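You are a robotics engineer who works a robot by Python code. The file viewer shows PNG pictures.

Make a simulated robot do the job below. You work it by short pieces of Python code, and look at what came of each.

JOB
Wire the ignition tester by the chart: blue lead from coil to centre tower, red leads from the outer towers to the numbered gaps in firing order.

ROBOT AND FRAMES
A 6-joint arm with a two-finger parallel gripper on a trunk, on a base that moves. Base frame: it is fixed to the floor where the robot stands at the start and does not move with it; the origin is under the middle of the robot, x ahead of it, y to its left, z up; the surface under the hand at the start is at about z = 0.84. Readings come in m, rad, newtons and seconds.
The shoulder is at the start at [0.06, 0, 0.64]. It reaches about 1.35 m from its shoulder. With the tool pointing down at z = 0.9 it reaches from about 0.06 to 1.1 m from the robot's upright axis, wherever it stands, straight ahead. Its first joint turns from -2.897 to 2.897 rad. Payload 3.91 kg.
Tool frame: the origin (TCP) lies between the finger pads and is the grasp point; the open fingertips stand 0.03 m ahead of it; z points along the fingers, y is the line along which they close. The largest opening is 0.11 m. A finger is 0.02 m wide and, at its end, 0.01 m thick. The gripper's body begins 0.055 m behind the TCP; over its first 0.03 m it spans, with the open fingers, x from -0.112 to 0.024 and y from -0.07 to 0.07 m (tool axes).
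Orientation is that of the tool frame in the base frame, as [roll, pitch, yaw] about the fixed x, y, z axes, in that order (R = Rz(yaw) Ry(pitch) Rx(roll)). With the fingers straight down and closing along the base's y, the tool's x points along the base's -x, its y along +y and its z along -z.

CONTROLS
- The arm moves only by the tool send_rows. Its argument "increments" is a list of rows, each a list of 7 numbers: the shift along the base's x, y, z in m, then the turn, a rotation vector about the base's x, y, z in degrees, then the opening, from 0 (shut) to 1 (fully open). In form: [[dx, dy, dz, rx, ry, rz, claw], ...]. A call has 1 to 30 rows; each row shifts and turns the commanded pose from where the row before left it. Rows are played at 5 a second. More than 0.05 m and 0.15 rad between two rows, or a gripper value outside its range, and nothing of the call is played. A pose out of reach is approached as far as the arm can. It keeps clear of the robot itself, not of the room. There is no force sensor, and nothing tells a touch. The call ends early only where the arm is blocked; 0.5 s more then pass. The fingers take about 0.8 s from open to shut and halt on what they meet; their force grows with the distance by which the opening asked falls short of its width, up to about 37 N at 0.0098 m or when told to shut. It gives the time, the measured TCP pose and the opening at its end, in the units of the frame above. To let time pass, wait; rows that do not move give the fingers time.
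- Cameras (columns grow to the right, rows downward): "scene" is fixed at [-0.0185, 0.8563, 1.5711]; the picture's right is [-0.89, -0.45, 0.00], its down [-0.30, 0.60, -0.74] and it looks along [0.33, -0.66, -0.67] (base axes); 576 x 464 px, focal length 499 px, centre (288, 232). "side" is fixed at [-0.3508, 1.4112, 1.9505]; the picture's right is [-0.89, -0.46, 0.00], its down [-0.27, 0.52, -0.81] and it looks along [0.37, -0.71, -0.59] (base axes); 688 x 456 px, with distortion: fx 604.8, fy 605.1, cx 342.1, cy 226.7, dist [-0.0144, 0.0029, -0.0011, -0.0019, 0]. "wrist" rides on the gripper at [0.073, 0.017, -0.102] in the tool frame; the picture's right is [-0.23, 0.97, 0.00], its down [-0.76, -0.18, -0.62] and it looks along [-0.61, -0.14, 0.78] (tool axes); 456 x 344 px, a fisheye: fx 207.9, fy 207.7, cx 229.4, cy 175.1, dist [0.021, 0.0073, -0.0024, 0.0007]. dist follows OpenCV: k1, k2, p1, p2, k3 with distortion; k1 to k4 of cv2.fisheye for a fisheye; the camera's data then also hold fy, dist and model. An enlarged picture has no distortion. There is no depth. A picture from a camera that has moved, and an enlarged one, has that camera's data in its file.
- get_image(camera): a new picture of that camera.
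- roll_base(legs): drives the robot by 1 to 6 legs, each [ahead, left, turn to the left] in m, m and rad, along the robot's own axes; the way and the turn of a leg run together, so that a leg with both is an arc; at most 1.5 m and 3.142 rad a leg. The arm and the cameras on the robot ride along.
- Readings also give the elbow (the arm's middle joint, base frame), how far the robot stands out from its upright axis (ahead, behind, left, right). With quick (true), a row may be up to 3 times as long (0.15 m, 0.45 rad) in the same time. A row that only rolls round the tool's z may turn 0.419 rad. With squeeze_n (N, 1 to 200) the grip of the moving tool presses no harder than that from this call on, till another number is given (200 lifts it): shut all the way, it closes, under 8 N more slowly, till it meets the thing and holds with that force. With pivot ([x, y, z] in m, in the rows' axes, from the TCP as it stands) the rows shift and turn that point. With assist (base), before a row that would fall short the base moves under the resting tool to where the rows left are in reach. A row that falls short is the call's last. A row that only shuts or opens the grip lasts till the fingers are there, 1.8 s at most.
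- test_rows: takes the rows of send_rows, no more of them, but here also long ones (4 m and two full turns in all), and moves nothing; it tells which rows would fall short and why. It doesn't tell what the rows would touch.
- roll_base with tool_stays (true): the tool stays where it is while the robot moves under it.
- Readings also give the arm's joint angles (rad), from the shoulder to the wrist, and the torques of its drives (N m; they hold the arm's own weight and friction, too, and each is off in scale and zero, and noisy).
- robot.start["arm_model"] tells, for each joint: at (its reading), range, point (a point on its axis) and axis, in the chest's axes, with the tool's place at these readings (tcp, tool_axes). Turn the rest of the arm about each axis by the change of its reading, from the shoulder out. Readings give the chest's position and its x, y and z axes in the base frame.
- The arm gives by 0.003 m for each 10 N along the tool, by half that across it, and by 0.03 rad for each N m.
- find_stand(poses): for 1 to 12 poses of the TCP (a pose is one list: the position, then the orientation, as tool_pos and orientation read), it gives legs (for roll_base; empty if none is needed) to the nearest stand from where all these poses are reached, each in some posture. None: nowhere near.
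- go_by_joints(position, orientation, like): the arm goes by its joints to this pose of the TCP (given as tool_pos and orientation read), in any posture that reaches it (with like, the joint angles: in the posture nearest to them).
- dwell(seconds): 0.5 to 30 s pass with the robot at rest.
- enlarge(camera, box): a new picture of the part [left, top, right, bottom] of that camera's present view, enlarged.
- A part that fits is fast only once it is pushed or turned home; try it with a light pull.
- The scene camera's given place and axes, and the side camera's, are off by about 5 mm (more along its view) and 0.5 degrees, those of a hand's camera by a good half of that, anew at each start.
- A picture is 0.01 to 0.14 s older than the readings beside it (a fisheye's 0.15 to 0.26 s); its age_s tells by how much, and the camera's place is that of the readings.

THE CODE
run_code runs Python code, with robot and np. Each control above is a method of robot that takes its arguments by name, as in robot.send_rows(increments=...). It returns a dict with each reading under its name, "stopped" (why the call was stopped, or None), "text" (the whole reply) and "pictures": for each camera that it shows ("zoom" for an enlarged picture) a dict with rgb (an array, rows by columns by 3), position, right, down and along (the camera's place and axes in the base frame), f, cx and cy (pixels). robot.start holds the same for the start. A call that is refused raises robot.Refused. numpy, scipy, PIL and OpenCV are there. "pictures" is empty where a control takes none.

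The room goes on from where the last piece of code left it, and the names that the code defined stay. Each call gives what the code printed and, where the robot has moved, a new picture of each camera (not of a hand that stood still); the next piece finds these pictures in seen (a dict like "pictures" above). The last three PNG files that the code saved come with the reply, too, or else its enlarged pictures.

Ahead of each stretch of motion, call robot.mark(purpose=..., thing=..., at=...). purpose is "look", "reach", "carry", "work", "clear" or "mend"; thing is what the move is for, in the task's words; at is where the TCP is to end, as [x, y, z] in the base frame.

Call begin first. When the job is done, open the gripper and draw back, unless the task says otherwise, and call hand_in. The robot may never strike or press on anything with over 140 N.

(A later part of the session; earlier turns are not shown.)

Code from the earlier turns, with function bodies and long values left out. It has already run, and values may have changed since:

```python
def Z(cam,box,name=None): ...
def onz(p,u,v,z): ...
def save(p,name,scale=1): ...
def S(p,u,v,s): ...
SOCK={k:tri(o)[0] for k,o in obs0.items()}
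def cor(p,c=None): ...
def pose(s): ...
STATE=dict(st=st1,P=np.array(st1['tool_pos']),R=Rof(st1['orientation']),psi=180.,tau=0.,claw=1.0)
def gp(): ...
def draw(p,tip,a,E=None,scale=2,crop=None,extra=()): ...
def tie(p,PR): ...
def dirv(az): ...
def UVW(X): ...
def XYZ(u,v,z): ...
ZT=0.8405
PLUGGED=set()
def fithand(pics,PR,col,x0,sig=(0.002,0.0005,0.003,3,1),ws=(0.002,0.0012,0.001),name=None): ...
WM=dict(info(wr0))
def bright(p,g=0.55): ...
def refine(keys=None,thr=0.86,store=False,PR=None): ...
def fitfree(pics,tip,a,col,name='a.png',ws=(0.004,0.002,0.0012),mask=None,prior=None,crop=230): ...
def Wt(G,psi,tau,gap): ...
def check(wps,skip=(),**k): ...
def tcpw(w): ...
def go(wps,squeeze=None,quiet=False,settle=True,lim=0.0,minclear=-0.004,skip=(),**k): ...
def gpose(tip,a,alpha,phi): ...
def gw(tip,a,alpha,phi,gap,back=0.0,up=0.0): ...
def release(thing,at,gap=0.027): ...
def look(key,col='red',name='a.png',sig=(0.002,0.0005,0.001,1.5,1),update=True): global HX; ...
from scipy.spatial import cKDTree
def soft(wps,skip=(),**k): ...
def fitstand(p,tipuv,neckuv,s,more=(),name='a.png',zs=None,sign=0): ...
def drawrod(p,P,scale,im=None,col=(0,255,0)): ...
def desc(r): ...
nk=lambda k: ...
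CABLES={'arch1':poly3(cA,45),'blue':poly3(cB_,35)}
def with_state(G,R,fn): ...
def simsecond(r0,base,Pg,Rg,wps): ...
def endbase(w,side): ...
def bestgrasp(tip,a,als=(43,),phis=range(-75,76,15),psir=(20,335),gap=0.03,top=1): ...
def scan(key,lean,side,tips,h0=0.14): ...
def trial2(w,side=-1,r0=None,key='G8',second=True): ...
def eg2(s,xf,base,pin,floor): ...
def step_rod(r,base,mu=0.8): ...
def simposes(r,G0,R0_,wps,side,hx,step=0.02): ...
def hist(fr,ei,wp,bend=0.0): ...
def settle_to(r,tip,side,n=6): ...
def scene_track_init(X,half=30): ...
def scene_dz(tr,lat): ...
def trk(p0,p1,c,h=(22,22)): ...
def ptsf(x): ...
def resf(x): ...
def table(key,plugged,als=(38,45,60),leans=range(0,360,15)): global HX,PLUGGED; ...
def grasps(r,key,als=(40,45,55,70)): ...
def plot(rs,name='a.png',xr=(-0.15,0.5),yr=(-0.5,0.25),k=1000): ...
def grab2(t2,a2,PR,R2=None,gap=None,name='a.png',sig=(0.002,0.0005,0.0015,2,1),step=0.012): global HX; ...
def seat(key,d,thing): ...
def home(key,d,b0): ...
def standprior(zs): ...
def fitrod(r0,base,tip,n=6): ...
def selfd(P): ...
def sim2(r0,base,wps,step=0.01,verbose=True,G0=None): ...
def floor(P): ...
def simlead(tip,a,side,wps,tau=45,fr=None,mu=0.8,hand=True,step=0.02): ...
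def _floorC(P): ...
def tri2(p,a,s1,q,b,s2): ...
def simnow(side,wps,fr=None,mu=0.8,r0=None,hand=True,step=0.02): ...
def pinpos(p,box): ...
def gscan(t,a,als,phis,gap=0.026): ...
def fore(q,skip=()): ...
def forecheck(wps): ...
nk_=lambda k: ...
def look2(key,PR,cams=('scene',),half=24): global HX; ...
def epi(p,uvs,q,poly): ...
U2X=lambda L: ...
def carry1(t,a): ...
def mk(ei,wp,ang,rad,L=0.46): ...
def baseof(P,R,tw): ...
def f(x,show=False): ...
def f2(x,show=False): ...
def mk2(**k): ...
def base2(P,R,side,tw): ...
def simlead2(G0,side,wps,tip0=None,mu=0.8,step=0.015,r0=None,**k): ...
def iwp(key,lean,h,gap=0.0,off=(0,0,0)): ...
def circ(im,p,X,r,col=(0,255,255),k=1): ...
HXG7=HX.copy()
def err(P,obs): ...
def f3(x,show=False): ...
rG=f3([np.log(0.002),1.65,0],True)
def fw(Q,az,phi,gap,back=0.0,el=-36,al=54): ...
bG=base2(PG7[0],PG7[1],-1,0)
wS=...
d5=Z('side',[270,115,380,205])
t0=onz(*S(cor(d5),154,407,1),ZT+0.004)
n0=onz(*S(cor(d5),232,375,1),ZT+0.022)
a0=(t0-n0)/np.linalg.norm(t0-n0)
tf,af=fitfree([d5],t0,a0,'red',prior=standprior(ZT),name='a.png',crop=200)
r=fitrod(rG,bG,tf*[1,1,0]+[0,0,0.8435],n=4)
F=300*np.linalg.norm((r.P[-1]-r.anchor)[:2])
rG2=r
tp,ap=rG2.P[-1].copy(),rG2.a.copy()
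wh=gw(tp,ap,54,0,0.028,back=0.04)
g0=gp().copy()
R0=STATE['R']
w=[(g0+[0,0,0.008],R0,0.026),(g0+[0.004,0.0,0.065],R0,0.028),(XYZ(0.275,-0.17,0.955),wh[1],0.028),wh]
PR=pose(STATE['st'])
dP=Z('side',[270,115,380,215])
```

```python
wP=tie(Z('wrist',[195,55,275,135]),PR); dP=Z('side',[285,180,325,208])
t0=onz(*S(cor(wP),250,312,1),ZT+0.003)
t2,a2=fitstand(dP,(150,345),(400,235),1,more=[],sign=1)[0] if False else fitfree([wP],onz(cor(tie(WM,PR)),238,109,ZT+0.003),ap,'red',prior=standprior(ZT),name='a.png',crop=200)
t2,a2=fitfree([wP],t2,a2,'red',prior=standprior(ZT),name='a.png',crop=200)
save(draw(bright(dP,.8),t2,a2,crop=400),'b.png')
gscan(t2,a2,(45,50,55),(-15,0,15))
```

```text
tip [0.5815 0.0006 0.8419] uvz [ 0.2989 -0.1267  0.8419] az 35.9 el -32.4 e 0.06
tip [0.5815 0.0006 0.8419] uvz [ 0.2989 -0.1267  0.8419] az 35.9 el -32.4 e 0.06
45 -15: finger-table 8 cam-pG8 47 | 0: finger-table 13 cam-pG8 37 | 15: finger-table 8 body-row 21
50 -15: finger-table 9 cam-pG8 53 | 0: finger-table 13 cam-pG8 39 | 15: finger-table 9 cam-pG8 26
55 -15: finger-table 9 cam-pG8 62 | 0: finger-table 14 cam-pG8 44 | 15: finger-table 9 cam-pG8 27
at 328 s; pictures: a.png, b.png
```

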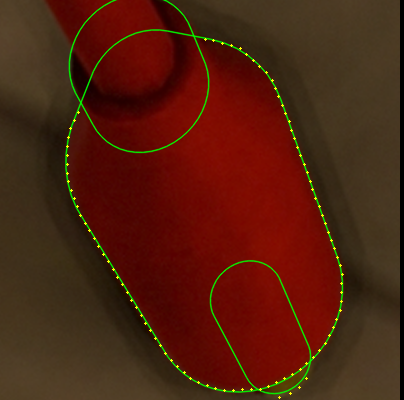

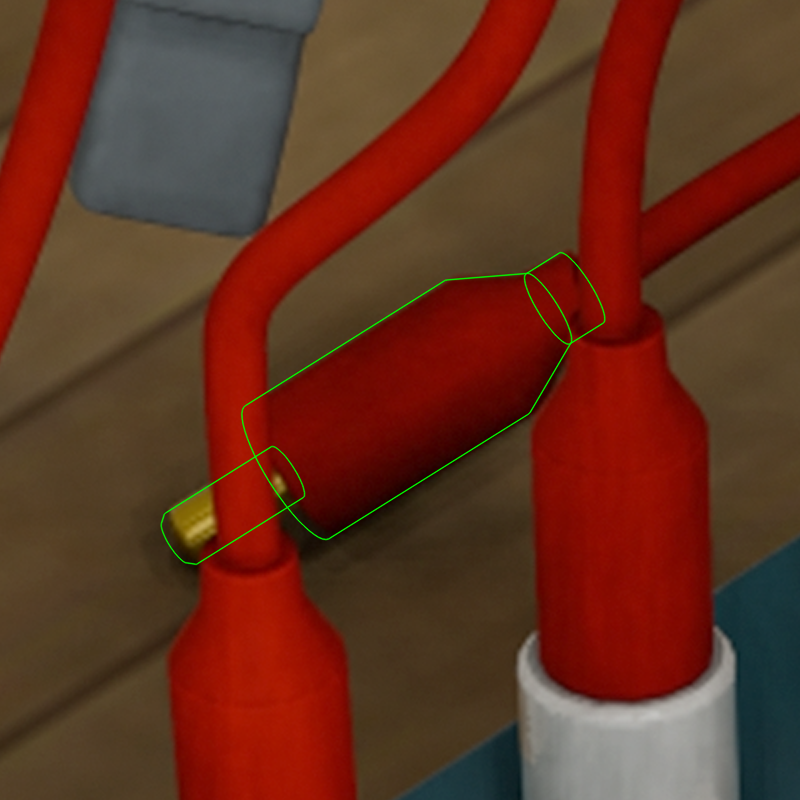

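```python
HX=HXG7.copy(); r0=fitrod(rG2,bG,t2*[1,1,0]+[0,0,0.8435],n=3); print(desc(r0))
HX=np.array([0,0,0,1052.,1000.]); G0=gw(t2,a2,52,0,0)
LT=250-10.85
def endT7(LT): return [Wt(XYZ(0.06,-0.095,1.06),LT-180+16,-45,0),iwp('T7',LT,0.024,off=XYZ(0.014,-0.01,0)-XYZ(0,0,0)),iwp('T7',LT,0.006)]
VV={'a':[(G0[0]+[0,0,0.05],G0[1],0),Wt(XYZ(0.27,-0.19,1.04),190,-5,0),Wt(XYZ(0.225,-0.215,1.125),145,-18,0),Wt(XYZ(0.14,-0.165,1.135),102,-33,0)],
    'b':[(G0[0]+[0,0,0.05],G0[1],0),Wt(XYZ(0.26,-0.20,1.06),200,0,0),Wt(XYZ(0.20,-0.22,1.20),150,-5,0),Wt(XYZ(0.12,-0.16,1.19),98,-25,0)]}
RS={}
for k,v in VV.items():
    with_state(G0[0],G0[1],lambda:(check(v+endT7(LT),skip=('T7',)),soft(v+endT7(LT)),forecheck(v+endT7(LT))))
    RS[k]=sim2(r0,bG,v+endT7(LT),G0=G0,step=0.015)
plot(RS['a'].hist[::8]+[RS['a']],'a.png'); plot(RS['b'].hist[::8]+[RS['b']],'b.png')
```

```text
tip uvz [ 0.299 -0.127  0.843] az 34 el -24 apex uvz [ 0.154 -0.312  0.987] 
rows 28 qmin [ 0.15 -0.38  1.15 -0.03  1.21 -0.8 ] qmax [0.36 0.25 2.18 0.94 2.06 1.56] dq 0.12 LIMIT! edge 0.150 maxrow 0.035
   {'finger': (0.0098, 'pT6', 27)}
   cables near: {'H': (0.001, 'finger', 25), 'T6': (0.014, 'finger', 27), 'E': (0.017, 'finger', 27)}
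   forearm 0 (0.112, 'pG8', {})
self [58, 56, 55, 54, 53, 52, 51, 50, 49, 48, 48, 47, 47, 47, 46, 46, 47, 47, 47, 47, 48, 48, 48, 49, 49, 49, 49, 50, 50, 50, 50, 50, 50, 51, 51, 51, 52, 52, 53, 52, 46, 37, 33, 29, 26, 24, 22, 20, 19, 21, 26, 50, 52]
 held [[0.14, -0.13, 0.99], [0.14, -0.12, 1.03], [0.13, -0.1, 1.07], [0.13, -0.08, 1.11], [0.13, -0.05, 1.15], [0.12, -0.04, 1.19], [0.08, -0.05, 1.17], [0.05, -0.05, 1.13], [0.03, -0.05, 1.09], [0.01, -0.05, 1.05], [0.0, -0.04, 1.01]]
 free [[0.14, -0.13, 0.99], [0.14, -0.12, 1.03], [0.13, -0.1, 1.07], [0.12, -0.08, 1.11], [0.13, -0.05, 1.15], [0.11, -0.04, 1.19], [0.08, -0.05, 1.17], [0.05, -0.05, 1.13], [0.03, -0.05, 1.09], [0.01, -0.05, 1.05], [0.0, -0.04, 1.01]]
rows 30 qmin [ 0.15 -0.38  1.09 -0.01  1.21 -0.8 ] qmax [0.35 0.18 2.18 0.94 2.01 1.56] dq 0.12 LIMIT! edge 0.170 maxrow 0.036
   {'finger': (0.0098, 'pT6', 29)}
   cables near: {'H': (0.001, 'finger', 26), 'T6': (0.014, 'finger', 29), 'E': (0.017, 'finger', 29)}
   forearm 0 (0.112, 'pG8', {})
self [58, 56, 55, 54, 53, 52, 51, 50, 50, 49, 49, 49, 49, 49, 49, 49, 49, 49, 50, 50, 51, 52, 52, 53, 54, 55, 55, 55, 55, 55, 56, 56, 56, 56, 56, 56, 56, 57, 57, 57, 57, 58, 58, 57, 56, 55, 55, 51, 41, 35, 29, 26, 23, 21, 20, 18, 21, 26, 50, 52]
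 held [[0.14, -0.13, 0.99], [0.14, -0.12, 1.03], [0.13, -0.1, 1.07], [0.13, -0.08, 1.11], [0.13, -0.05, 1.15], [0.12, -0.04, 1.19], [0.08, -0.05, 1.17], [0.05, -0.05, 1.13], [0.03, -0.05, 1.09], [0.01, -0.05, 1.05], [0.0, -0.04, 1.01]]
 free [[0.14, -0.13, 0.99], [0.14, -0.12, 1.03], [0.13, -0.1, 1.07], [0.12, -0.08, 1.11], [0.13, -0.05, 1.15], [0.11, -0.04, 1.19], [0.08, -0.05, 1.17], [0.05, -0.05, 1.13], [0.03, -0.05, 1.09], [0.01, -0.05, 1.05], [0.0, -0.04, 1.01]]
at 328 s; pictures: a.png, b.png
```

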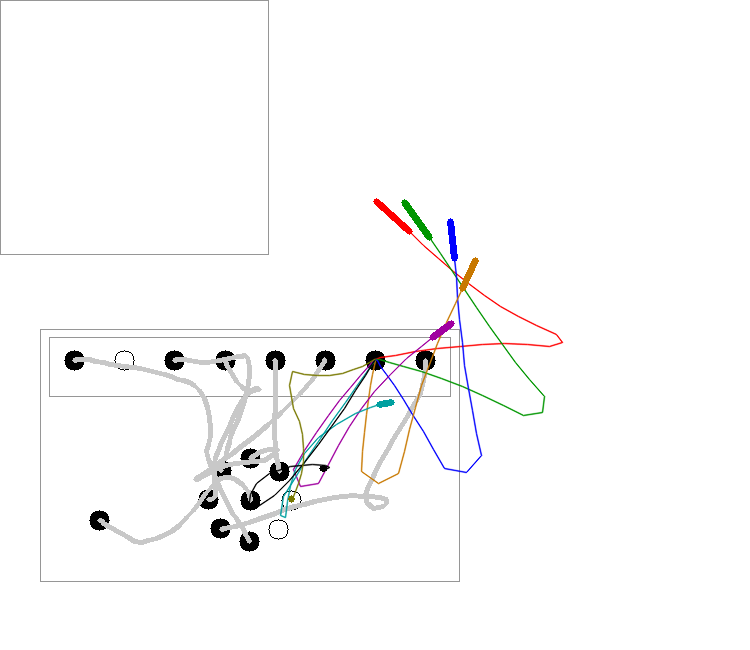

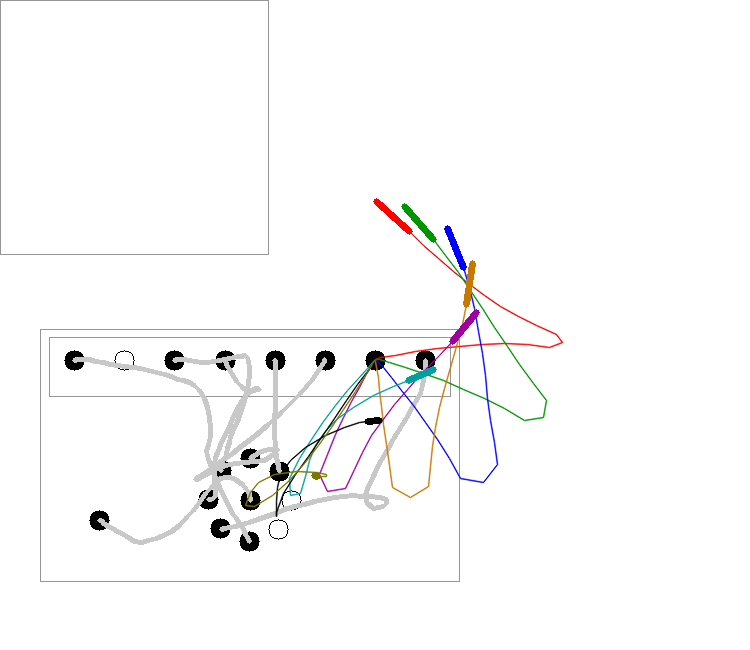

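```python
VV={'a':[(G0[0]+[0,0,0.05],G0[1],0),Wt(XYZ(0.265,-0.195,1.05),192,-4,0),Wt(XYZ(0.22,-0.215,1.15),145,-10,0),Wt(XYZ(0.14,-0.17,1.15),102,-28,0)],
    'b':[(G0[0]+[0,0,0.05],G0[1],0),Wt(XYZ(0.26,-0.20,1.08),200,-4,0),Wt(XYZ(0.21,-0.225,1.20),150,-6,0),Wt(XYZ(0.135,-0.175,1.18),98,-27,0)]}
TH=cKDTree(CABLES['H'])
for k,v in VV.items():
    with_state(G0[0],G0[1],lambda:check(v+endT7(LT),skip=('T7',)))
    RS[k]=sim2(r0,bG,v+endT7(LT),G0=G0,step=0.015,verbose=False)
    for h in RS[k].hist[14:50:4]:
        dd,j=TH.query(h[3:]); i=dd.argmin(); print('  apex',UVW(h[10])[0].round(2),'nearest H %.3f'%dd[i],'dz %.3f'%(h[3+i,2]-CABLES['H'][j[i],2]))
    print(UVW(RS[k].P[::2]).round(2).tolist())
```

```text
rows 28 qmin [ 0.15 -0.38  1.15 -0.03  1.21 -0.8 ] qmax [0.35 0.21 2.18 0.94 1.99 1.56] dq 0.12 LIMIT! edge 0.162 maxrow 0.036
   {'finger': (0.0098, 'pT6', 27)}
  apex [ 0.03 -0.24  1.11] nearest H 0.031 dz 0.024
  apex [ 0.01 -0.2   1.13] nearest H 0.037 dz 0.023
  apex [ 0.01 -0.16  1.14] nearest H 0.045 dz 0.021
  apex [ 0.01 -0.12  1.15] nearest H 0.053 dz 0.009
  apex [ 0.02 -0.06  1.15] nearest H 0.060 dz 0.004
  apex [ 0.01 -0.05  1.13] nearest H 0.061 dz 0.002
  apex [-0.   -0.04  1.1 ] nearest H 0.047 dz 0.041
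  apex [-0.01 -0.03  1.07] nearest H 0.019 dz 0.012
  apex [-0.01 -0.01  1.06] nearest H 0.018 dz 0.005
[[0.14, -0.13, 0.99], [0.14, -0.12, 1.03], [0.13, -0.1, 1.07], [0.12, -0.08, 1.11], [0.12, -0.06, 1.15], [0.11, -0.04, 1.19], [0.08, -0.05, 1.17], [0.05, -0.05, 1.13], [0.02, -0.05, 1.09], [0.01, -0.05, 1.05], [-0.0, -0.04, 1.01]]
rows 31 qmin [ 0.15 -0.38  1.05 -0.04  1.21 -0.8 ] qmax [0.35 0.21 2.18 0.94 2.03 1.56] dq 0.12 LIMIT! edge 0.164 maxrow 0.035
   {'finger': (0.0098, 'pT6', 30)}
  apex [ 0.04 -0.25  1.1 ] nearest H 0.028 dz 0.022
  apex [ 0.02 -0.22  1.12] nearest H 0.032 dz 0.021
  apex [ 0.01 -0.19  1.13] nearest H 0.039 dz 0.023
  apex [ 0.01 -0.16  1.14] nearest H 0.046 dz 0.021
  apex [ 0.01 -0.12  1.15] nearest H 0.050 dz 0.043
  apex [ 0.02 -0.08  1.15] nearest H 0.058 dz 0.009
  apex [ 0.02 -0.05  1.14] nearest H 0.062 dz 0.004
  apex [ 0.01 -0.04  1.12] nearest H 0.062 dz 0.002
  apex [-0.01 -0.03  1.08] nearest H 0.024 dz 0.018
[[0.14, -0.13, 0.99], [0.14, -0.12, 1.03], [0.13, -0.1, 1.07], [0.12, -0.08, 1.11], [0.13, -0.05, 1.15], [0.11, -0.04, 1.19], [0.08, -0.05, 1.17], [0.05, -0.05, 1.13], [0.03, -0.05, 1.09], [0.01, -0.05, 1.05], [0.0, -0.04, 1.01]]
at 328 s; pictures: none, as the robot has not moved
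```

```python
_,R2,_=gpose(t2,a2,52,0)
robot.mark(purpose='reach',thing='red lead',at=tcpw(gw(t2,a2,52,0,0.028)))
grab2(t2,a2,PR,R2=R2,gap=0.028)
```

```text
dG [-0.0244 -0.0025 -0.032 ] axis in tool [-0.788   0.      0.6157]
t 329.4 gp [ 0.5587 -0.0157  0.8615] err mm [-2.8 -1.7  1.6] rot [ 0.17  0.48 -0.02] gap 0.0152 tq [-2.13, -25.27, 2.33, -27.28, 0.2, 0.26, 0.0]
Traceback (most recent call last):
  File "code20", line 76, in fitplug
    E=[edges(p,*par(x),col,w,mask) for p in pics]
       ~~~~~^^^^^^^^^^^^^^^^^^^^^^
  File "code20", line 62, in edges
    H=hulls(p,tip,a); px=p['f']/np.dot(tip-p['position'],p['along']); out={}
  File "code20", line 47, in hulls
    uv=proj(p,rings(tip,a,l)); out[k]=uv[cv2.convexHull(uv.astype(np.float32),returnPoints=False)[:,0]]
              ~~~~~^^^^^^^^^
  File "code20", line 43, in rings
    e,f=basis(a); return np.concatenate([tip-a*s+r*(np.outer(np.cos(TH),e)+np.outer(np.sin(TH),f)) for s,r in lst])
                                                             ~~~~~~^^^^
TypeError: loop of ufunc does not support argument 0 of type scipy.spatial._ckdtree.cKDTree which has no callable cos method
at 330 s; pictures: scene, wrist, side, 1037_zoom.png
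```

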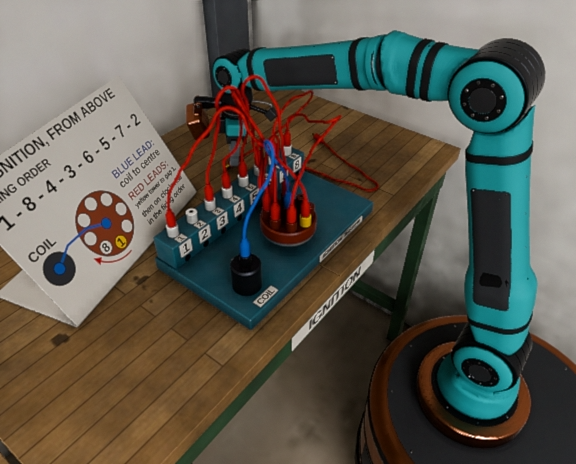

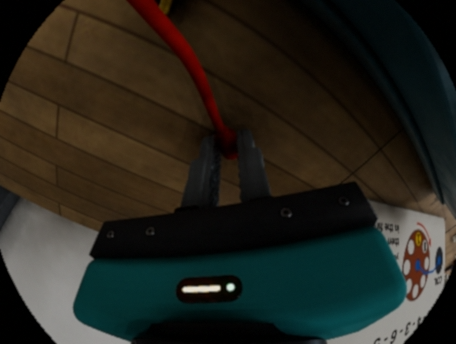

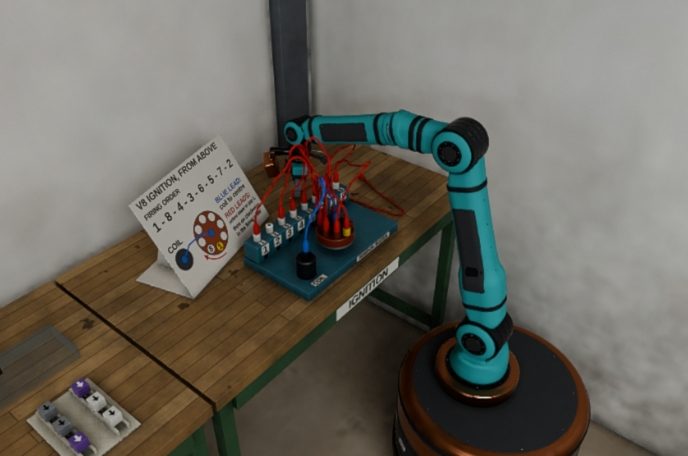

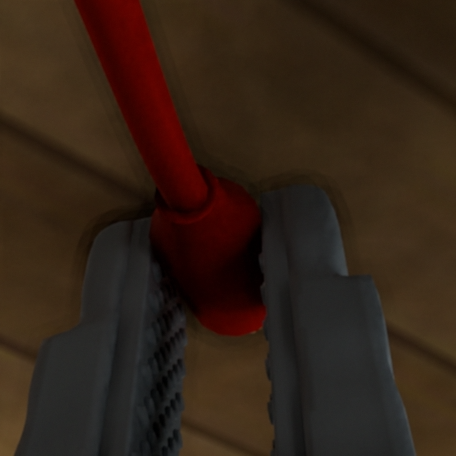

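```python
import linecache
src=''.join(linecache.getlines('code20')); print([l for l in src.split('\n') if 'TH=' in l.replace(' ','')])
for l in src.split('\n'):
    if l.startswith('TH='): exec(l.split(';')[0]); break
print(type(TH),len(TH))
PR=pose(STATE['st']); wa=tie(Z('wrist',[185,95,275,185]),PR)
HX,e=fithand([wa],PR,'red',[0,0,0,1052,1000],sig=(0.002,0.0005,0.0015,2,1),name='a.png'); print('HX',(HX[:3]*1000).round(2),(HX[3:]-1000).round(1),'e %.2f'%e)
```

```text
['TH=np.linspace(0,2*np.pi,48,endpoint=False)']
<class 'numpy.ndarray'> 48
HX [ 0.3   0.05 -0.05] [52.1  0.1] e 0.05
at 330 s; pictures: a.png
```

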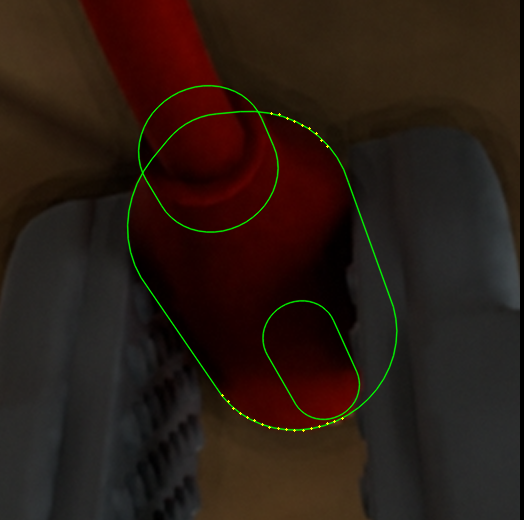

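```python
v1=[(gp()+[0,0,0.05],STATE['R'],0),Wt(XYZ(0.262,-0.195,1.05),192,-4,0),Wt(XYZ(0.22,-0.215,1.145),145,-8,0),Wt(XYZ(0.14,-0.17,1.145),102,-28,0),Wt(XYZ(0.10,-0.135,1.11),88,-38,0)]
check(v1); soft(v1); forecheck(v1)
robot.mark(purpose='carry',thing='red lead',at=tcpw(iwp('T7',LT,0.006)))
go(v1,step=0.03,rstep=6)
save(Z('scene',[170,30,420,250])['rgb'],'a.png'); save(Z('side',[250,90,430,250])['rgb'],'b.png')
```

```text
rows 23 qmin [ 0.15 -0.06  1.17 -0.03  1.25 -0.8 ] qmax [0.36 0.2  1.64 0.64 1.96 1.32] dq 0.11 ok edge 0.166 maxrow 0.034
   {}
   cables near: {}
   forearm 0 (0.112, 'pG8', {})
t 336.0 gp [0.3812 0.0273 1.1118] err mm [-3.3 -2.6  1.8] rot [-0.07  0.03 -0.26] gap 0.0152 tq [-1.59, -14.73, 2.2, -26.46, 0.86, 0.61, -0.01]
at 336 s; pictures: scene, wrist, side, a.png, b.png
```

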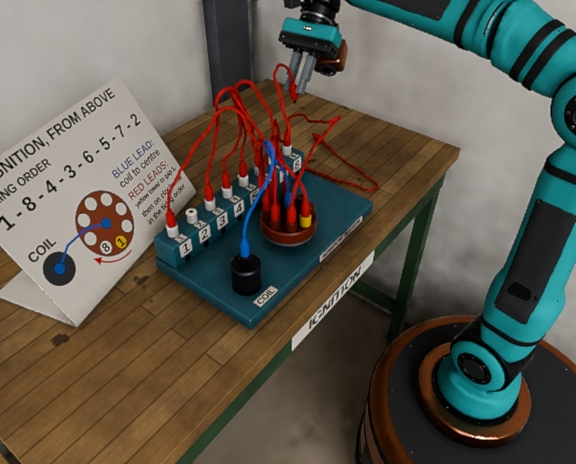

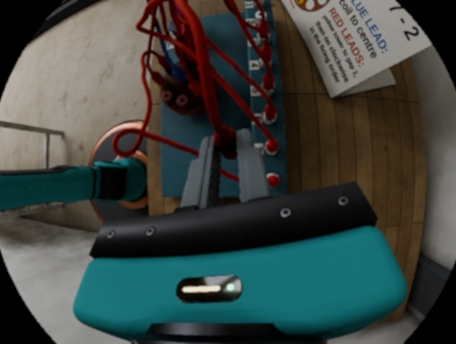

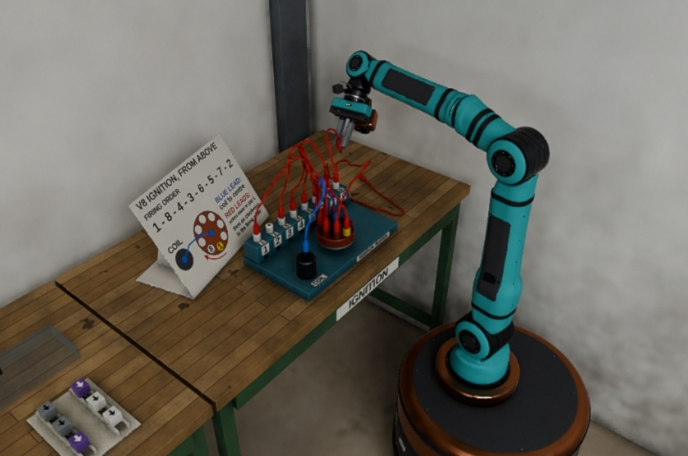

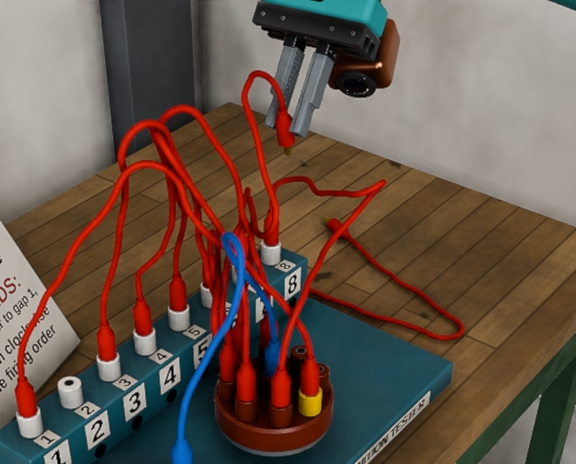

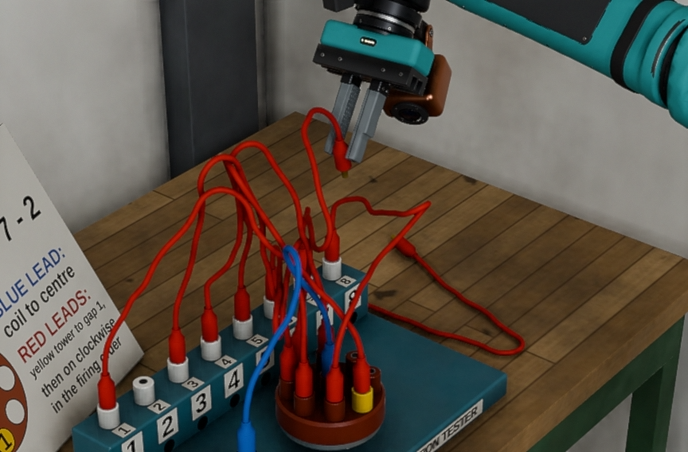

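```python
HX=np.array([0.0003,0,0.0005,1052.1,1000.])
w2=[Wt(XYZ(0.055,-0.092,1.055),LT-180+15,-46,0),iwp('T7',LT,0.022,off=XYZ(0.016,-0.012,0)-XYZ(0,0,0)),iwp('T7',LT,0.006)]
check(w2+[iwp('T7',LT,-0.0155,gap=0.022)],skip=('T7',)); soft(w2); forecheck(w2)
go(w2,step=0.02,rstep=4,skip=('T7',))
PR,d=look('T7')
save(Z('scene',[190,50,400,250])['rgb'],'b.png')
```

```text
rows 7 qmin [ 0.26 -0.38  1.73  0.7   1.19  1.37] qmax [ 0.36 -0.12  2.22  0.96  1.69  1.56] dq 0.11 ok edge 0.234 maxrow 0.033
   {'finger': (0.004, 'T8', 6)}
   cables near: {'H': (0.002, 'rail', 5), 'T6': (0.015, 'finger', 5), 'E': (0.017, 'finger', 5)}
   forearm 5 (0.191, 'pT6', {})
t 338.8 gp [0.3032 0.1398 0.9908] err mm [-3.2 -3.   1.3] rot [ 0.14 -0.06  0.06] gap 0.0152 tq [-1.69, -0.73, 3.1, -27.65, 1.05, 0.79, 0.07]
holes ['G2'] res 0.04 vs reading [-0.6  0.2 -0.2] vs cmd [-3.8 -2.8  1.1] sd [0.65 0.72 0.71]
in hand [ 0.64 -0.    0.35] [53.  -0.1] e 0.07
tip-hole mm [-1.41 -0.89  6.2 ] axis [-0.009 -0.01  -1.   ]
at 339 s; pictures: scene, wrist, side, a.png, b.png
```

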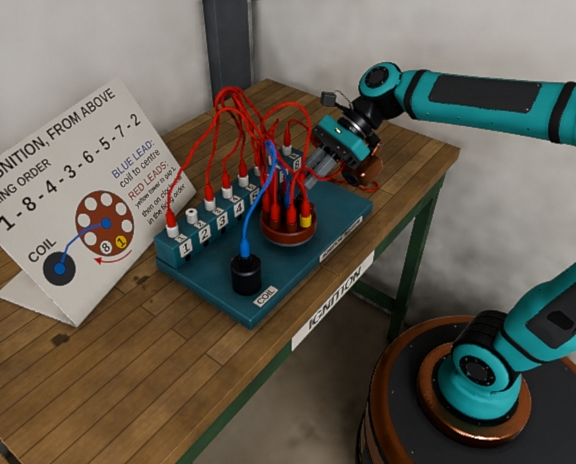

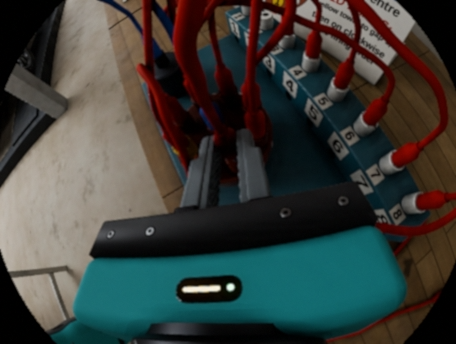

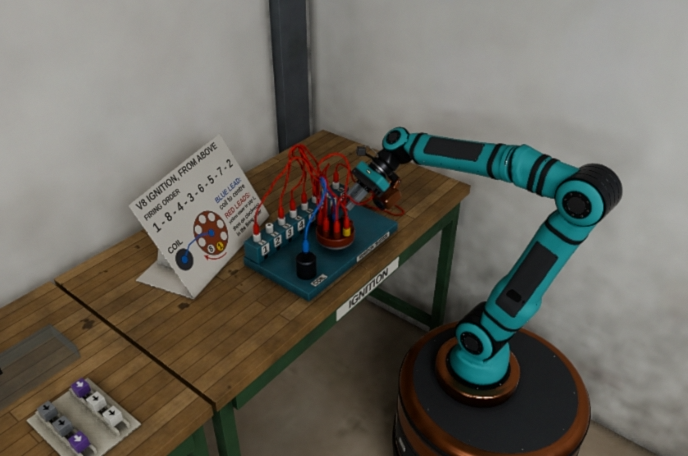

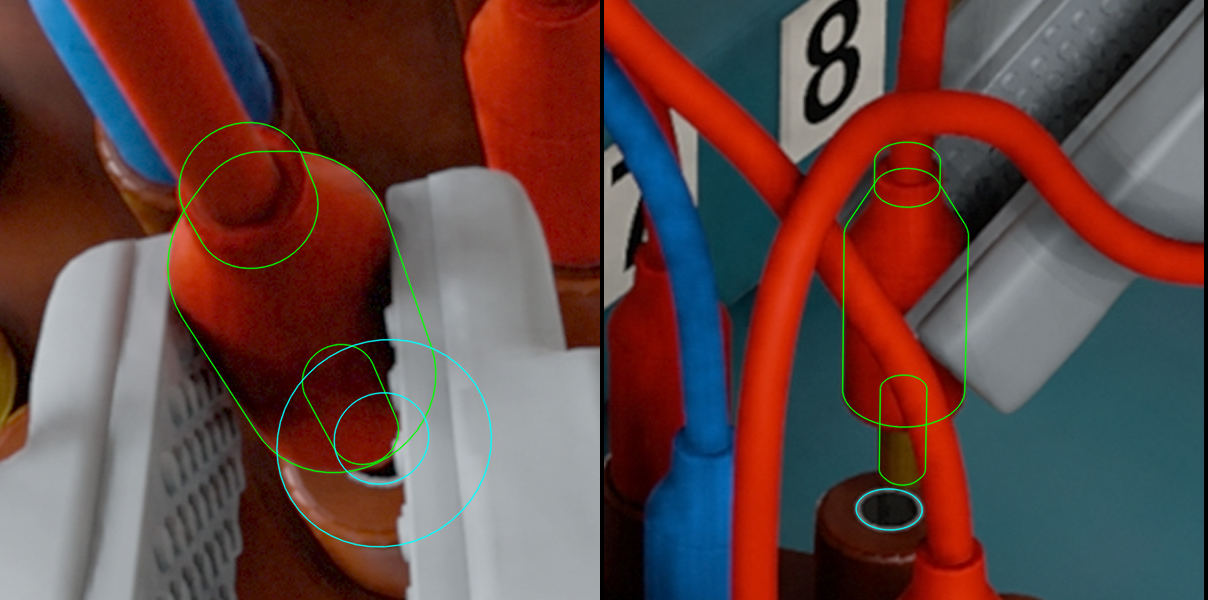

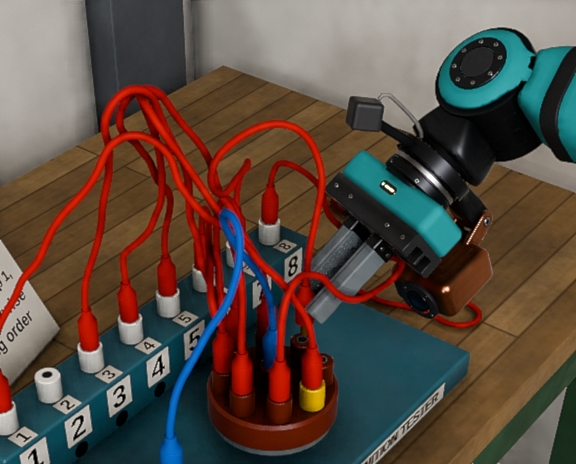

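```python
seat('T7',d,'red lead')
PR,d=look('T7',update=False)
```

```text
holes ['G2'] res 0.04 vs reading [-0.6  0.2 -0.2] vs cmd [-3.8 -2.8  1.1] sd [0.65 0.72 0.71]
t 340.2 gp [0.3032 0.1404 0.9813] err mm [-4.6 -3.2  4. ] rot [ 0.51 -0.12  0.13] gap 0.0152 tq [-1.27, 0.78, 2.4, -26.24, 0.33, -0.29, 0.03]
holes [] res 0.00 vs reading [0. 0. 0.] vs cmd [-4.6 -3.2  4. ] sd [1.1  1.09 1.01]
tip-hole mm [-0.81 -0.18 -3.05] axis [-0.008 -0.004 -1.   ]
t 341.4 gp [0.3043 0.1397 0.9697] err mm [-3.5 -4.   8. ] rot [ 0.93 -0.53  0.06] gap 0.0152 tq [-1.81, 4.44, 2.15, -15.02, -2.23, 0.01, -0.05]
holes [] res 0.00 vs reading [ 0. -0.  0.] vs cmd [-3.5 -4.   8. ] sd [1.1  1.09 1.01]
tip-hole mm [  0.54  -0.67 -14.72] axis [-0.001  0.003 -1.   ]
holes [] res 0.00 vs reading [ 0. -0.  0.] vs cmd [-3.5 -4.   8. ] sd [1.1  1.09 1.01]
t 342.3 gp [0.3055 0.1418 0.9708] err mm [-2.3 -1.8 -0.9] rot [-0.34  0.35 -0.03] gap 0.0152 tq [-2.64, -4.28, 2.82, -35.35, 3.21, 0.51, 0.01]
holes [] res 0.00 vs reading [0. 0. 0.] vs cmd [-2.3 -1.8 -0.9] sd [1.1  1.09 1.01]
tip-hole mm [  1.27   0.71 -13.63] axis [-0.016 -0.019 -1.   ]
HOLDS T7
holes [] res 0.00 vs reading [0. 0. 0.] vs cmd [-2.3 -1.8 -0.9] sd [1.1  1.09 1.01]
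in hand [ 0.67 -0.07  0.29] [53.1 -0.1] e 0.05
tip-hole mm [  1.27   0.71 -13.63] axis [-0.016 -0.019 -1.   ]
at 342 s; pictures: scene, wrist, side, a.png
```

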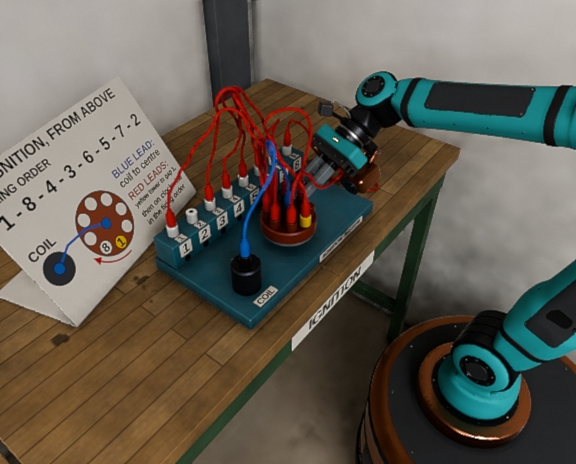

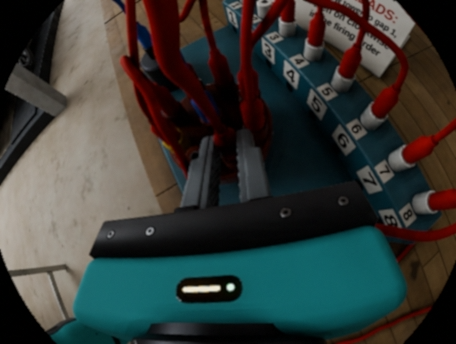

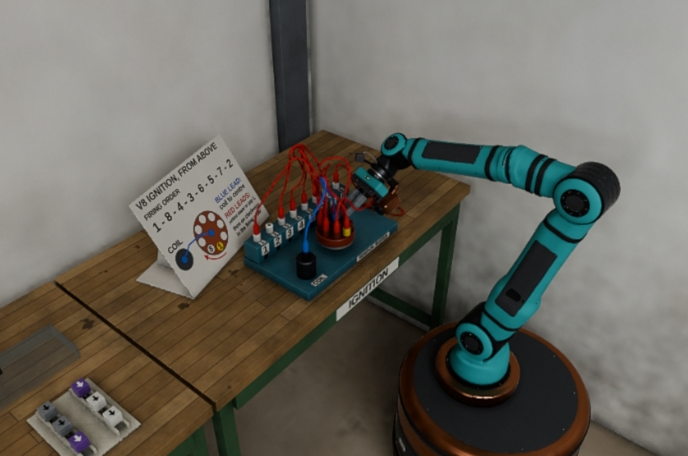

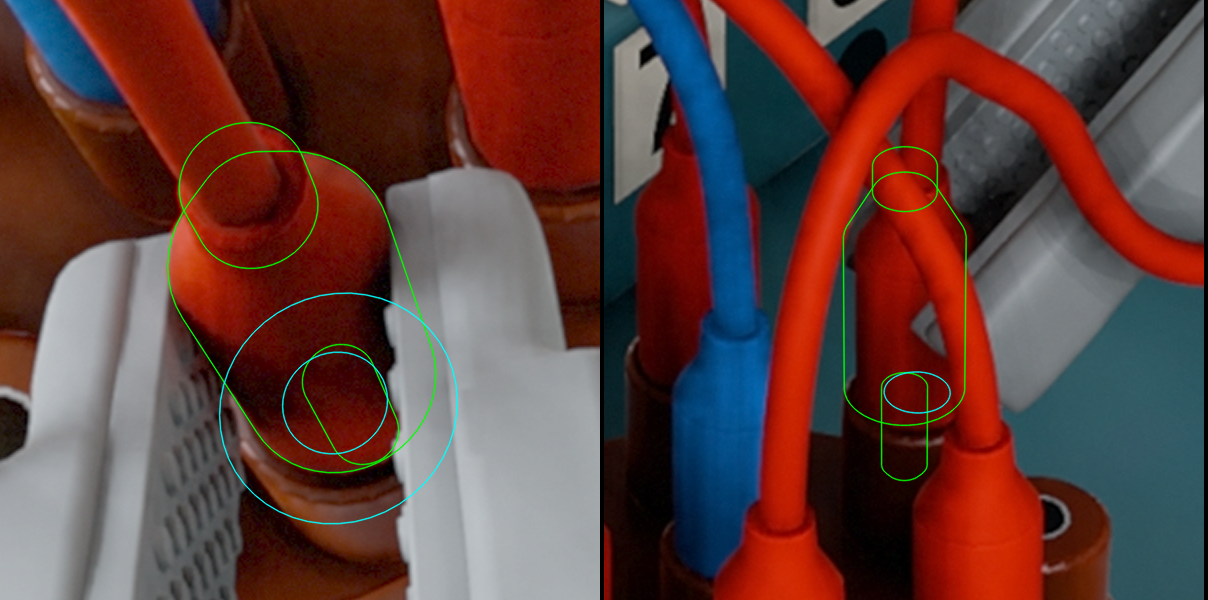

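```python
R0=STATE['R']; wl=Wt(XYZ(0.11,-0.155,1.125),90,-35,0.026)
w=[(gp()+dirv(LT)*0.022+[0,0,0.010],R0,0.022),Wt(XYZ(0.045,-0.105,1.055),LT-180+14,-46,0.024),wl]
check(w,skip=('T7',))
release('red lead',tcpw(wl),0.022)
w[0]=(gp()+dirv(LT)*0.022+[0,0,0.012],R0,0.022)
go(w,skip=('T7',),step=0.028)
sA=Z('scene',[170,60,380,250]); save(sA['rgb'],'a.png'); dA=Z('side',[250,125,400,255]); save(dA['rgb'],'c.png')
PR=refine(); wA=tie(Z('wrist',[80,0,300,200]),PR); save(bright(wA),'b.png')
```

```text
rows 7 qmin [ 0.33 -0.38  1.55  0.59  1.27  1.29] qmax [ 0.38 -0.03  2.19  0.94  1.83  1.5 ] dq 0.12 ok edge 0.223 maxrow 0.035
   {'finger': (0.0329, 'pT6', 0)}
t 346.3 gp [0.3876 0.0057 1.128 ] err mm [-3.  -2.6  3. ] rot [0.01 0.03 0.15] gap 0.0262 tq [-0.89, -14.94, 2.21, -24.99, 0.77, 0.8, -0.01]
holes ['T8'] res 0.07 vs reading [-0.4 -0.4 -0. ] vs cmd [-3.3 -3.1  2.9] sd [0.55 0.57 0.92]
at 346 s; pictures: scene, wrist, side, a.png, c.png, b.png
```

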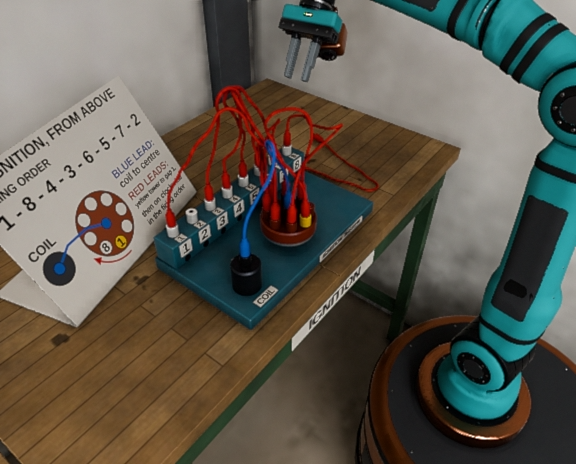

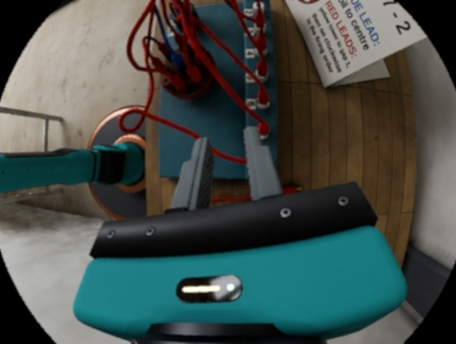

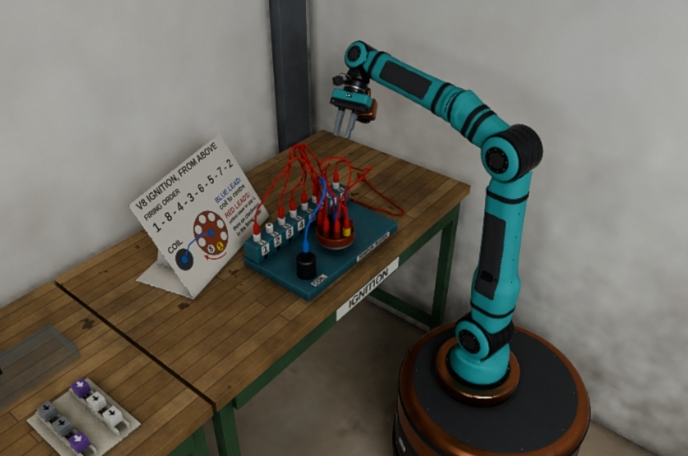

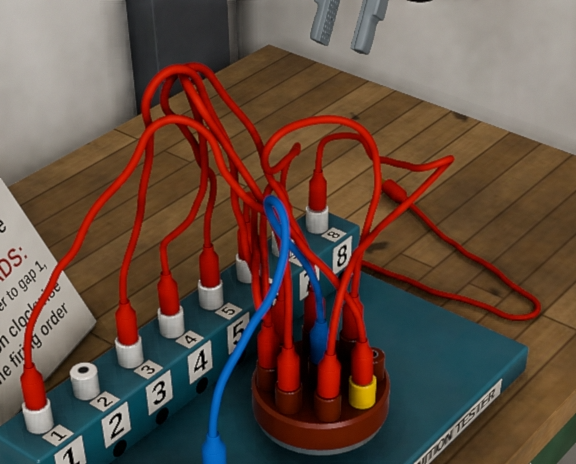

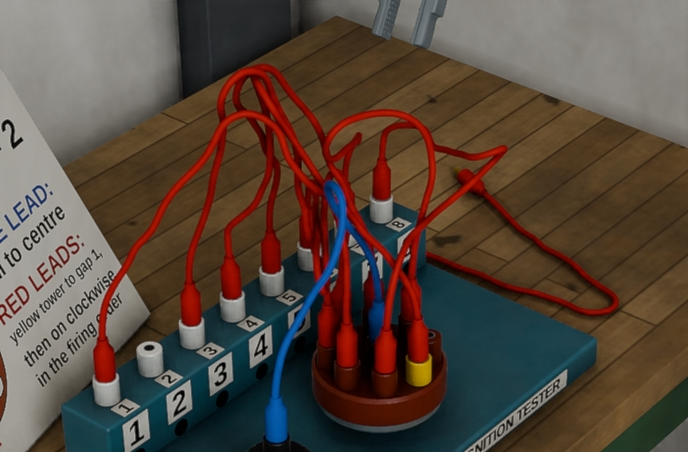

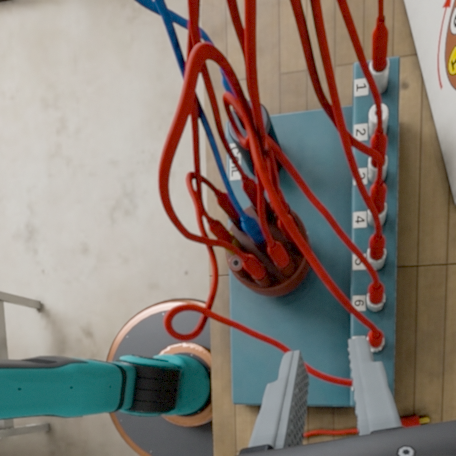

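```python
print('G');epi(wA,[(240,252),(225,247),(205,240),(190,235),(168,200),(165,170),(178,115),(192,60),(205,48),(225,60),(245,100),(262,160),(290,220),(330,285),(360,320)],sA,[(355,290),(360,255),(372,210),(377,160),(360,130),(320,120),(285,130),(267,160),(272,180),(285,170),(297,147),(290,175),(284,200)])
print('H');epi(wA,[(195,175),(192,200),(207,240),(214,280),(203,320),(185,337),(170,325),(180,310),(205,312),(260,335),(310,370),(345,382)],sA,[(328,350),(338,290),(365,245),(410,200),(452,160),(425,167),(390,162),(370,143),(335,137),(320,150),(318,170)])
im=None
for c,X in CABLES.items(): im=drawrod(sA,X,1,im,(255,255,255))
save(im,'a.png')
wB_=tie(Z('wrist',[100,0,300,120]),PR); im=bright(wB_); im=im['rgb'] if isinstance(im,dict) else im
for c,X in CABLES.items(): im=drawrod(wB_,X,1,im,(255,255,255))
save(im,'b.png')
print('arch1',UVW(CABLES['arch1'][::3]).round(3).tolist()); print('blue',UVW(CABLES['blue'][::3]).round(3).tolist()); print(UVW(SOCK['coil']))
table('T8',PLUGGED,als=(38,45,52,60),leans=range(195,255,5))
table('G2',PLUGGED|{'T8'},als=(30,35,40,45,52),leans=list(range(20,190,10))+list(range(310,360,5)))
```

```text
G
(240, 252) [(np.float64(0.46), [0.047, -0.088, 1.102])]
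(225, 247) [(np.float64(0.1), [-0.002, -0.048, 1.029]), (np.float64(0.44), [0.038, -0.086, 1.105])]
(205, 240) [(np.float64(0.19), [-0.005, -0.055, 1.057]), (np.float64(0.41), [0.025, -0.081, 1.107])]
(190, 235) [(np.float64(0.28), [-0.002, -0.064, 1.081]), (np.float64(0.38), [0.013, -0.076, 1.104])]
(168, 200) [(np.float64(0.22), [-0.018, -0.038, 1.082]), (np.float64(0.4), [0.009, -0.062, 1.118])]
(165, 170) [(np.float64(0.1), [-0.033, -0.003, 1.064]), (np.float64(0.45), [0.015, -0.052, 1.127])]
(178, 115) [(np.float64(0.53), [0.03, -0.032, 1.135])]
(192, 60) [(np.float64(0.61), [0.039, -0.007, 1.136]), (np.float64(0.78), [0.025, 0.017, 1.115])]
(205, 48) [(np.float64(0.67), [0.041, 0.007, 1.128]), (np.float64(0.71), [0.036, 0.017, 1.119])]
(225, 60) [(0.69, [0.048, 0.009, 1.12])]
(245, 100) [(0.69, [0.056, -0.004, 1.11])]
(262, 160) [(np.float64(0.61), [0.066, -0.041, 1.112]), (np.float64(0.78), [0.056, -0.02, 1.085])]
(290, 220) [(np.float64(0.58), [0.08, -0.068, 1.099]), (np.float64(0.82), [0.073, -0.055, 1.076]), (np.float64(0.94), [0.07, -0.049, 1.064])]
(330, 285) [(np.float64(0.57), [0.103, -0.103, 1.077])]
(360, 320) [(np.float64(0.58), [0.124, -0.124, 1.059]), (np.float64(0.82), [0.124, -0.118, 1.029]), (np.float64(0.94), [0.123, -0.115, 1.015])]
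H
(195, 175) [(np.float64(0.15), [-0.025, 0.012, 1.036]), (np.float64(0.9), [0.026, -0.048, 1.116])]
(192, 200) [(np.float64(0.25), [-0.02, -0.017, 1.048]), (np.float64(0.86), [0.021, -0.06, 1.112])]
(207, 240) [(np.float64(0.31), [-0.011, -0.048, 1.044]), (np.float64(0.83), [0.023, -0.078, 1.101])]
(214, 280) [(np.float64(0.38), [-0.006, -0.082, 1.042]), (np.float64(0.77), [0.017, -0.097, 1.082])]
(203, 320) [(np.float64(0.48), [-0.01, -0.12, 1.054]), (np.float64(0.66), [-0.002, -0.123, 1.067])]
(185, 337) [(np.float64(0.54), [-0.018, -0.136, 1.067]), (np.float64(0.61), [-0.017, -0.137, 1.07])]
(170, 325) [(np.float64(0.55), [-0.025, -0.128, 1.076]), (np.float64(0.6), [-0.024, -0.128, 1.077])]
(180, 310) [(np.float64(0.5), [-0.021, -0.115, 1.068]), (np.float64(0.64), [-0.016, -0.116, 1.075])]
(205, 312) [(np.float64(0.46), [-0.009, -0.113, 1.052]), (np.float64(0.68), [0.001, -0.117, 1.069])]
(260, 335) [(np.float64(0.38), [0.023, -0.126, 1.009]), (np.float64(0.77), [0.042, -0.134, 1.056])]
(310, 370) [(np.float64(0.32), [0.064, -0.159, 0.957]), (np.float64(0.83), [0.081, -0.163, 1.043])]
(345, 382) [(np.float64(0.21), [0.101, -0.174, 0.895]), (np.float64(0.88), [0.111, -0.173, 1.031])]
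arch1 [[0.14, 0.175, 0.986], [0.141, 0.166, 1.016], [0.137, 0.147, 1.04], [0.134, 0.125, 1.063], [0.129, 0.102, 1.084], [0.123, 0.079, 1.105], [0.117, 0.061, 1.131], [0.102, 0.045, 1.153], [0.072, 0.039, 1.152], [0.048, 0.043, 1.132], [0.025, 0.036, 1.112], [0.004, 0.027, 1.09], [-0.013, 0.017, 1.065], [-0.028, 0.008, 1.039], [-0.037, 0.002, 1.009]]
blue [[-0.02, 0.15, 0.989], [-0.023, 0.146, 1.019], [-0.029, 0.137, 1.049], [-0.038, 0.122, 1.074], [-0.041, 0.101, 1.096], [-0.032, 0.078, 1.115], [-0.011, 0.056, 1.121], [0.012, 0.039, 1.11], [0.023, 0.025, 1.085], [0.018, 0.01, 1.057], [0.008, 0.002, 1.029], [0.001, -0.0, 0.999]]
[[-0.02    0.15    0.9505]]
T8
   38 195:0f/5 200:1f/7X 205:1f/10X 210:1f/12 215:0f/15 220:0f/17 225:0f/18 230:0f/17 235:0f/15 240:1f/12 245:1f/10 250:1f/7
   45 195:1f/7 200:1f/10X 205:1f/12X 210:1f/14 215:0f/17 220:0f/18 225:0f/19 230:0f/18 235:0f/17 240:1f/14 245:1f/12 250:1f/10
   52 195:1f/9 200:1f/12X 205:1f/14 210:1f/17 215:0f/18 220:0f/19 225:0f/20 230:0f/19 235:0f/18 240:1f/17 245:1f/14 250:1f/12
   60 195:1f/12 200:1f/15X 205:1f/16 210:1f/17 215:0f/18 220:0f/19 225:0f/20 230:0f/19 235:0f/18 240:1f/17 245:1f/16 250:1f/15
G2
   30 20:12f/14 30:7f/10 40:5f/8 50:4f/3 60:7f/2 70:10f/2 80:12f/2 90:16f/5 100:12f/2 110:10f/2 120:7f/2 130:4f/3 140:5f/8 150:7f/10 160:11c/9 170:11c/2 180:10c/4 310:4f/3 315:5f/2 320:5f/7 325:6f/8 330:7f/10 335:9f/13 340:12f/14 345:14f/16 350:15f/19 355:17f/22
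   35 20:11f/17X 30:7f/11X 40:4f/8X 50:1f/4X 60:3f/2 70:7f/2 80:8f/3 90:12f/6 100:8f/3 110:7f/2 120:3f/2 130:1f/4 140:4f/8 150:7f/11 160:4c/9 170:0c/3 180:0c/3 310:1f/4 315:3f/1 320:4f/7 325:5f/10 330:7f/11 335:9f/13 340:11f/17 345:13f/20 350:15f/22 355:17f/22
   40 20:3c/19X 30:0c/13X 40:1c/9X 50:0f/5X 60:1f/2X 70:3f/1 80:4f/3 90:9f/6 100:4f/3 110:3f/1 120:1f/2 130:0f/5 140:3f/9 150:7f/13 160:0c/13 310:0f/3 315:2f/2 320:3f/6 325:5f/10 330:7f/13 335:9f/17 340:11f/19 345:13f/21 350:12c/22X 355:8c/23X
   45 70:0f/1X 80:2f/2 90:7f/5 100:2f/2 110:0f/1 130:0f/5 140:2f/11 150:7f/16 160:0c/11 310:0f/4 315:1f/3 320:2f/6 325:5f/11 330:7f/16 335:9f/18 340:11f/20 345:8c/21X 350:4c/22X 355:0c/23X
   52 90:6f/5 140:2f/11 150:7f/13 315:0f/2 320:2f/6 325:5f/11 330:7f/16 335:9f/18X 340:4c/19X
at 346 s; pictures: a.png, b.png
```

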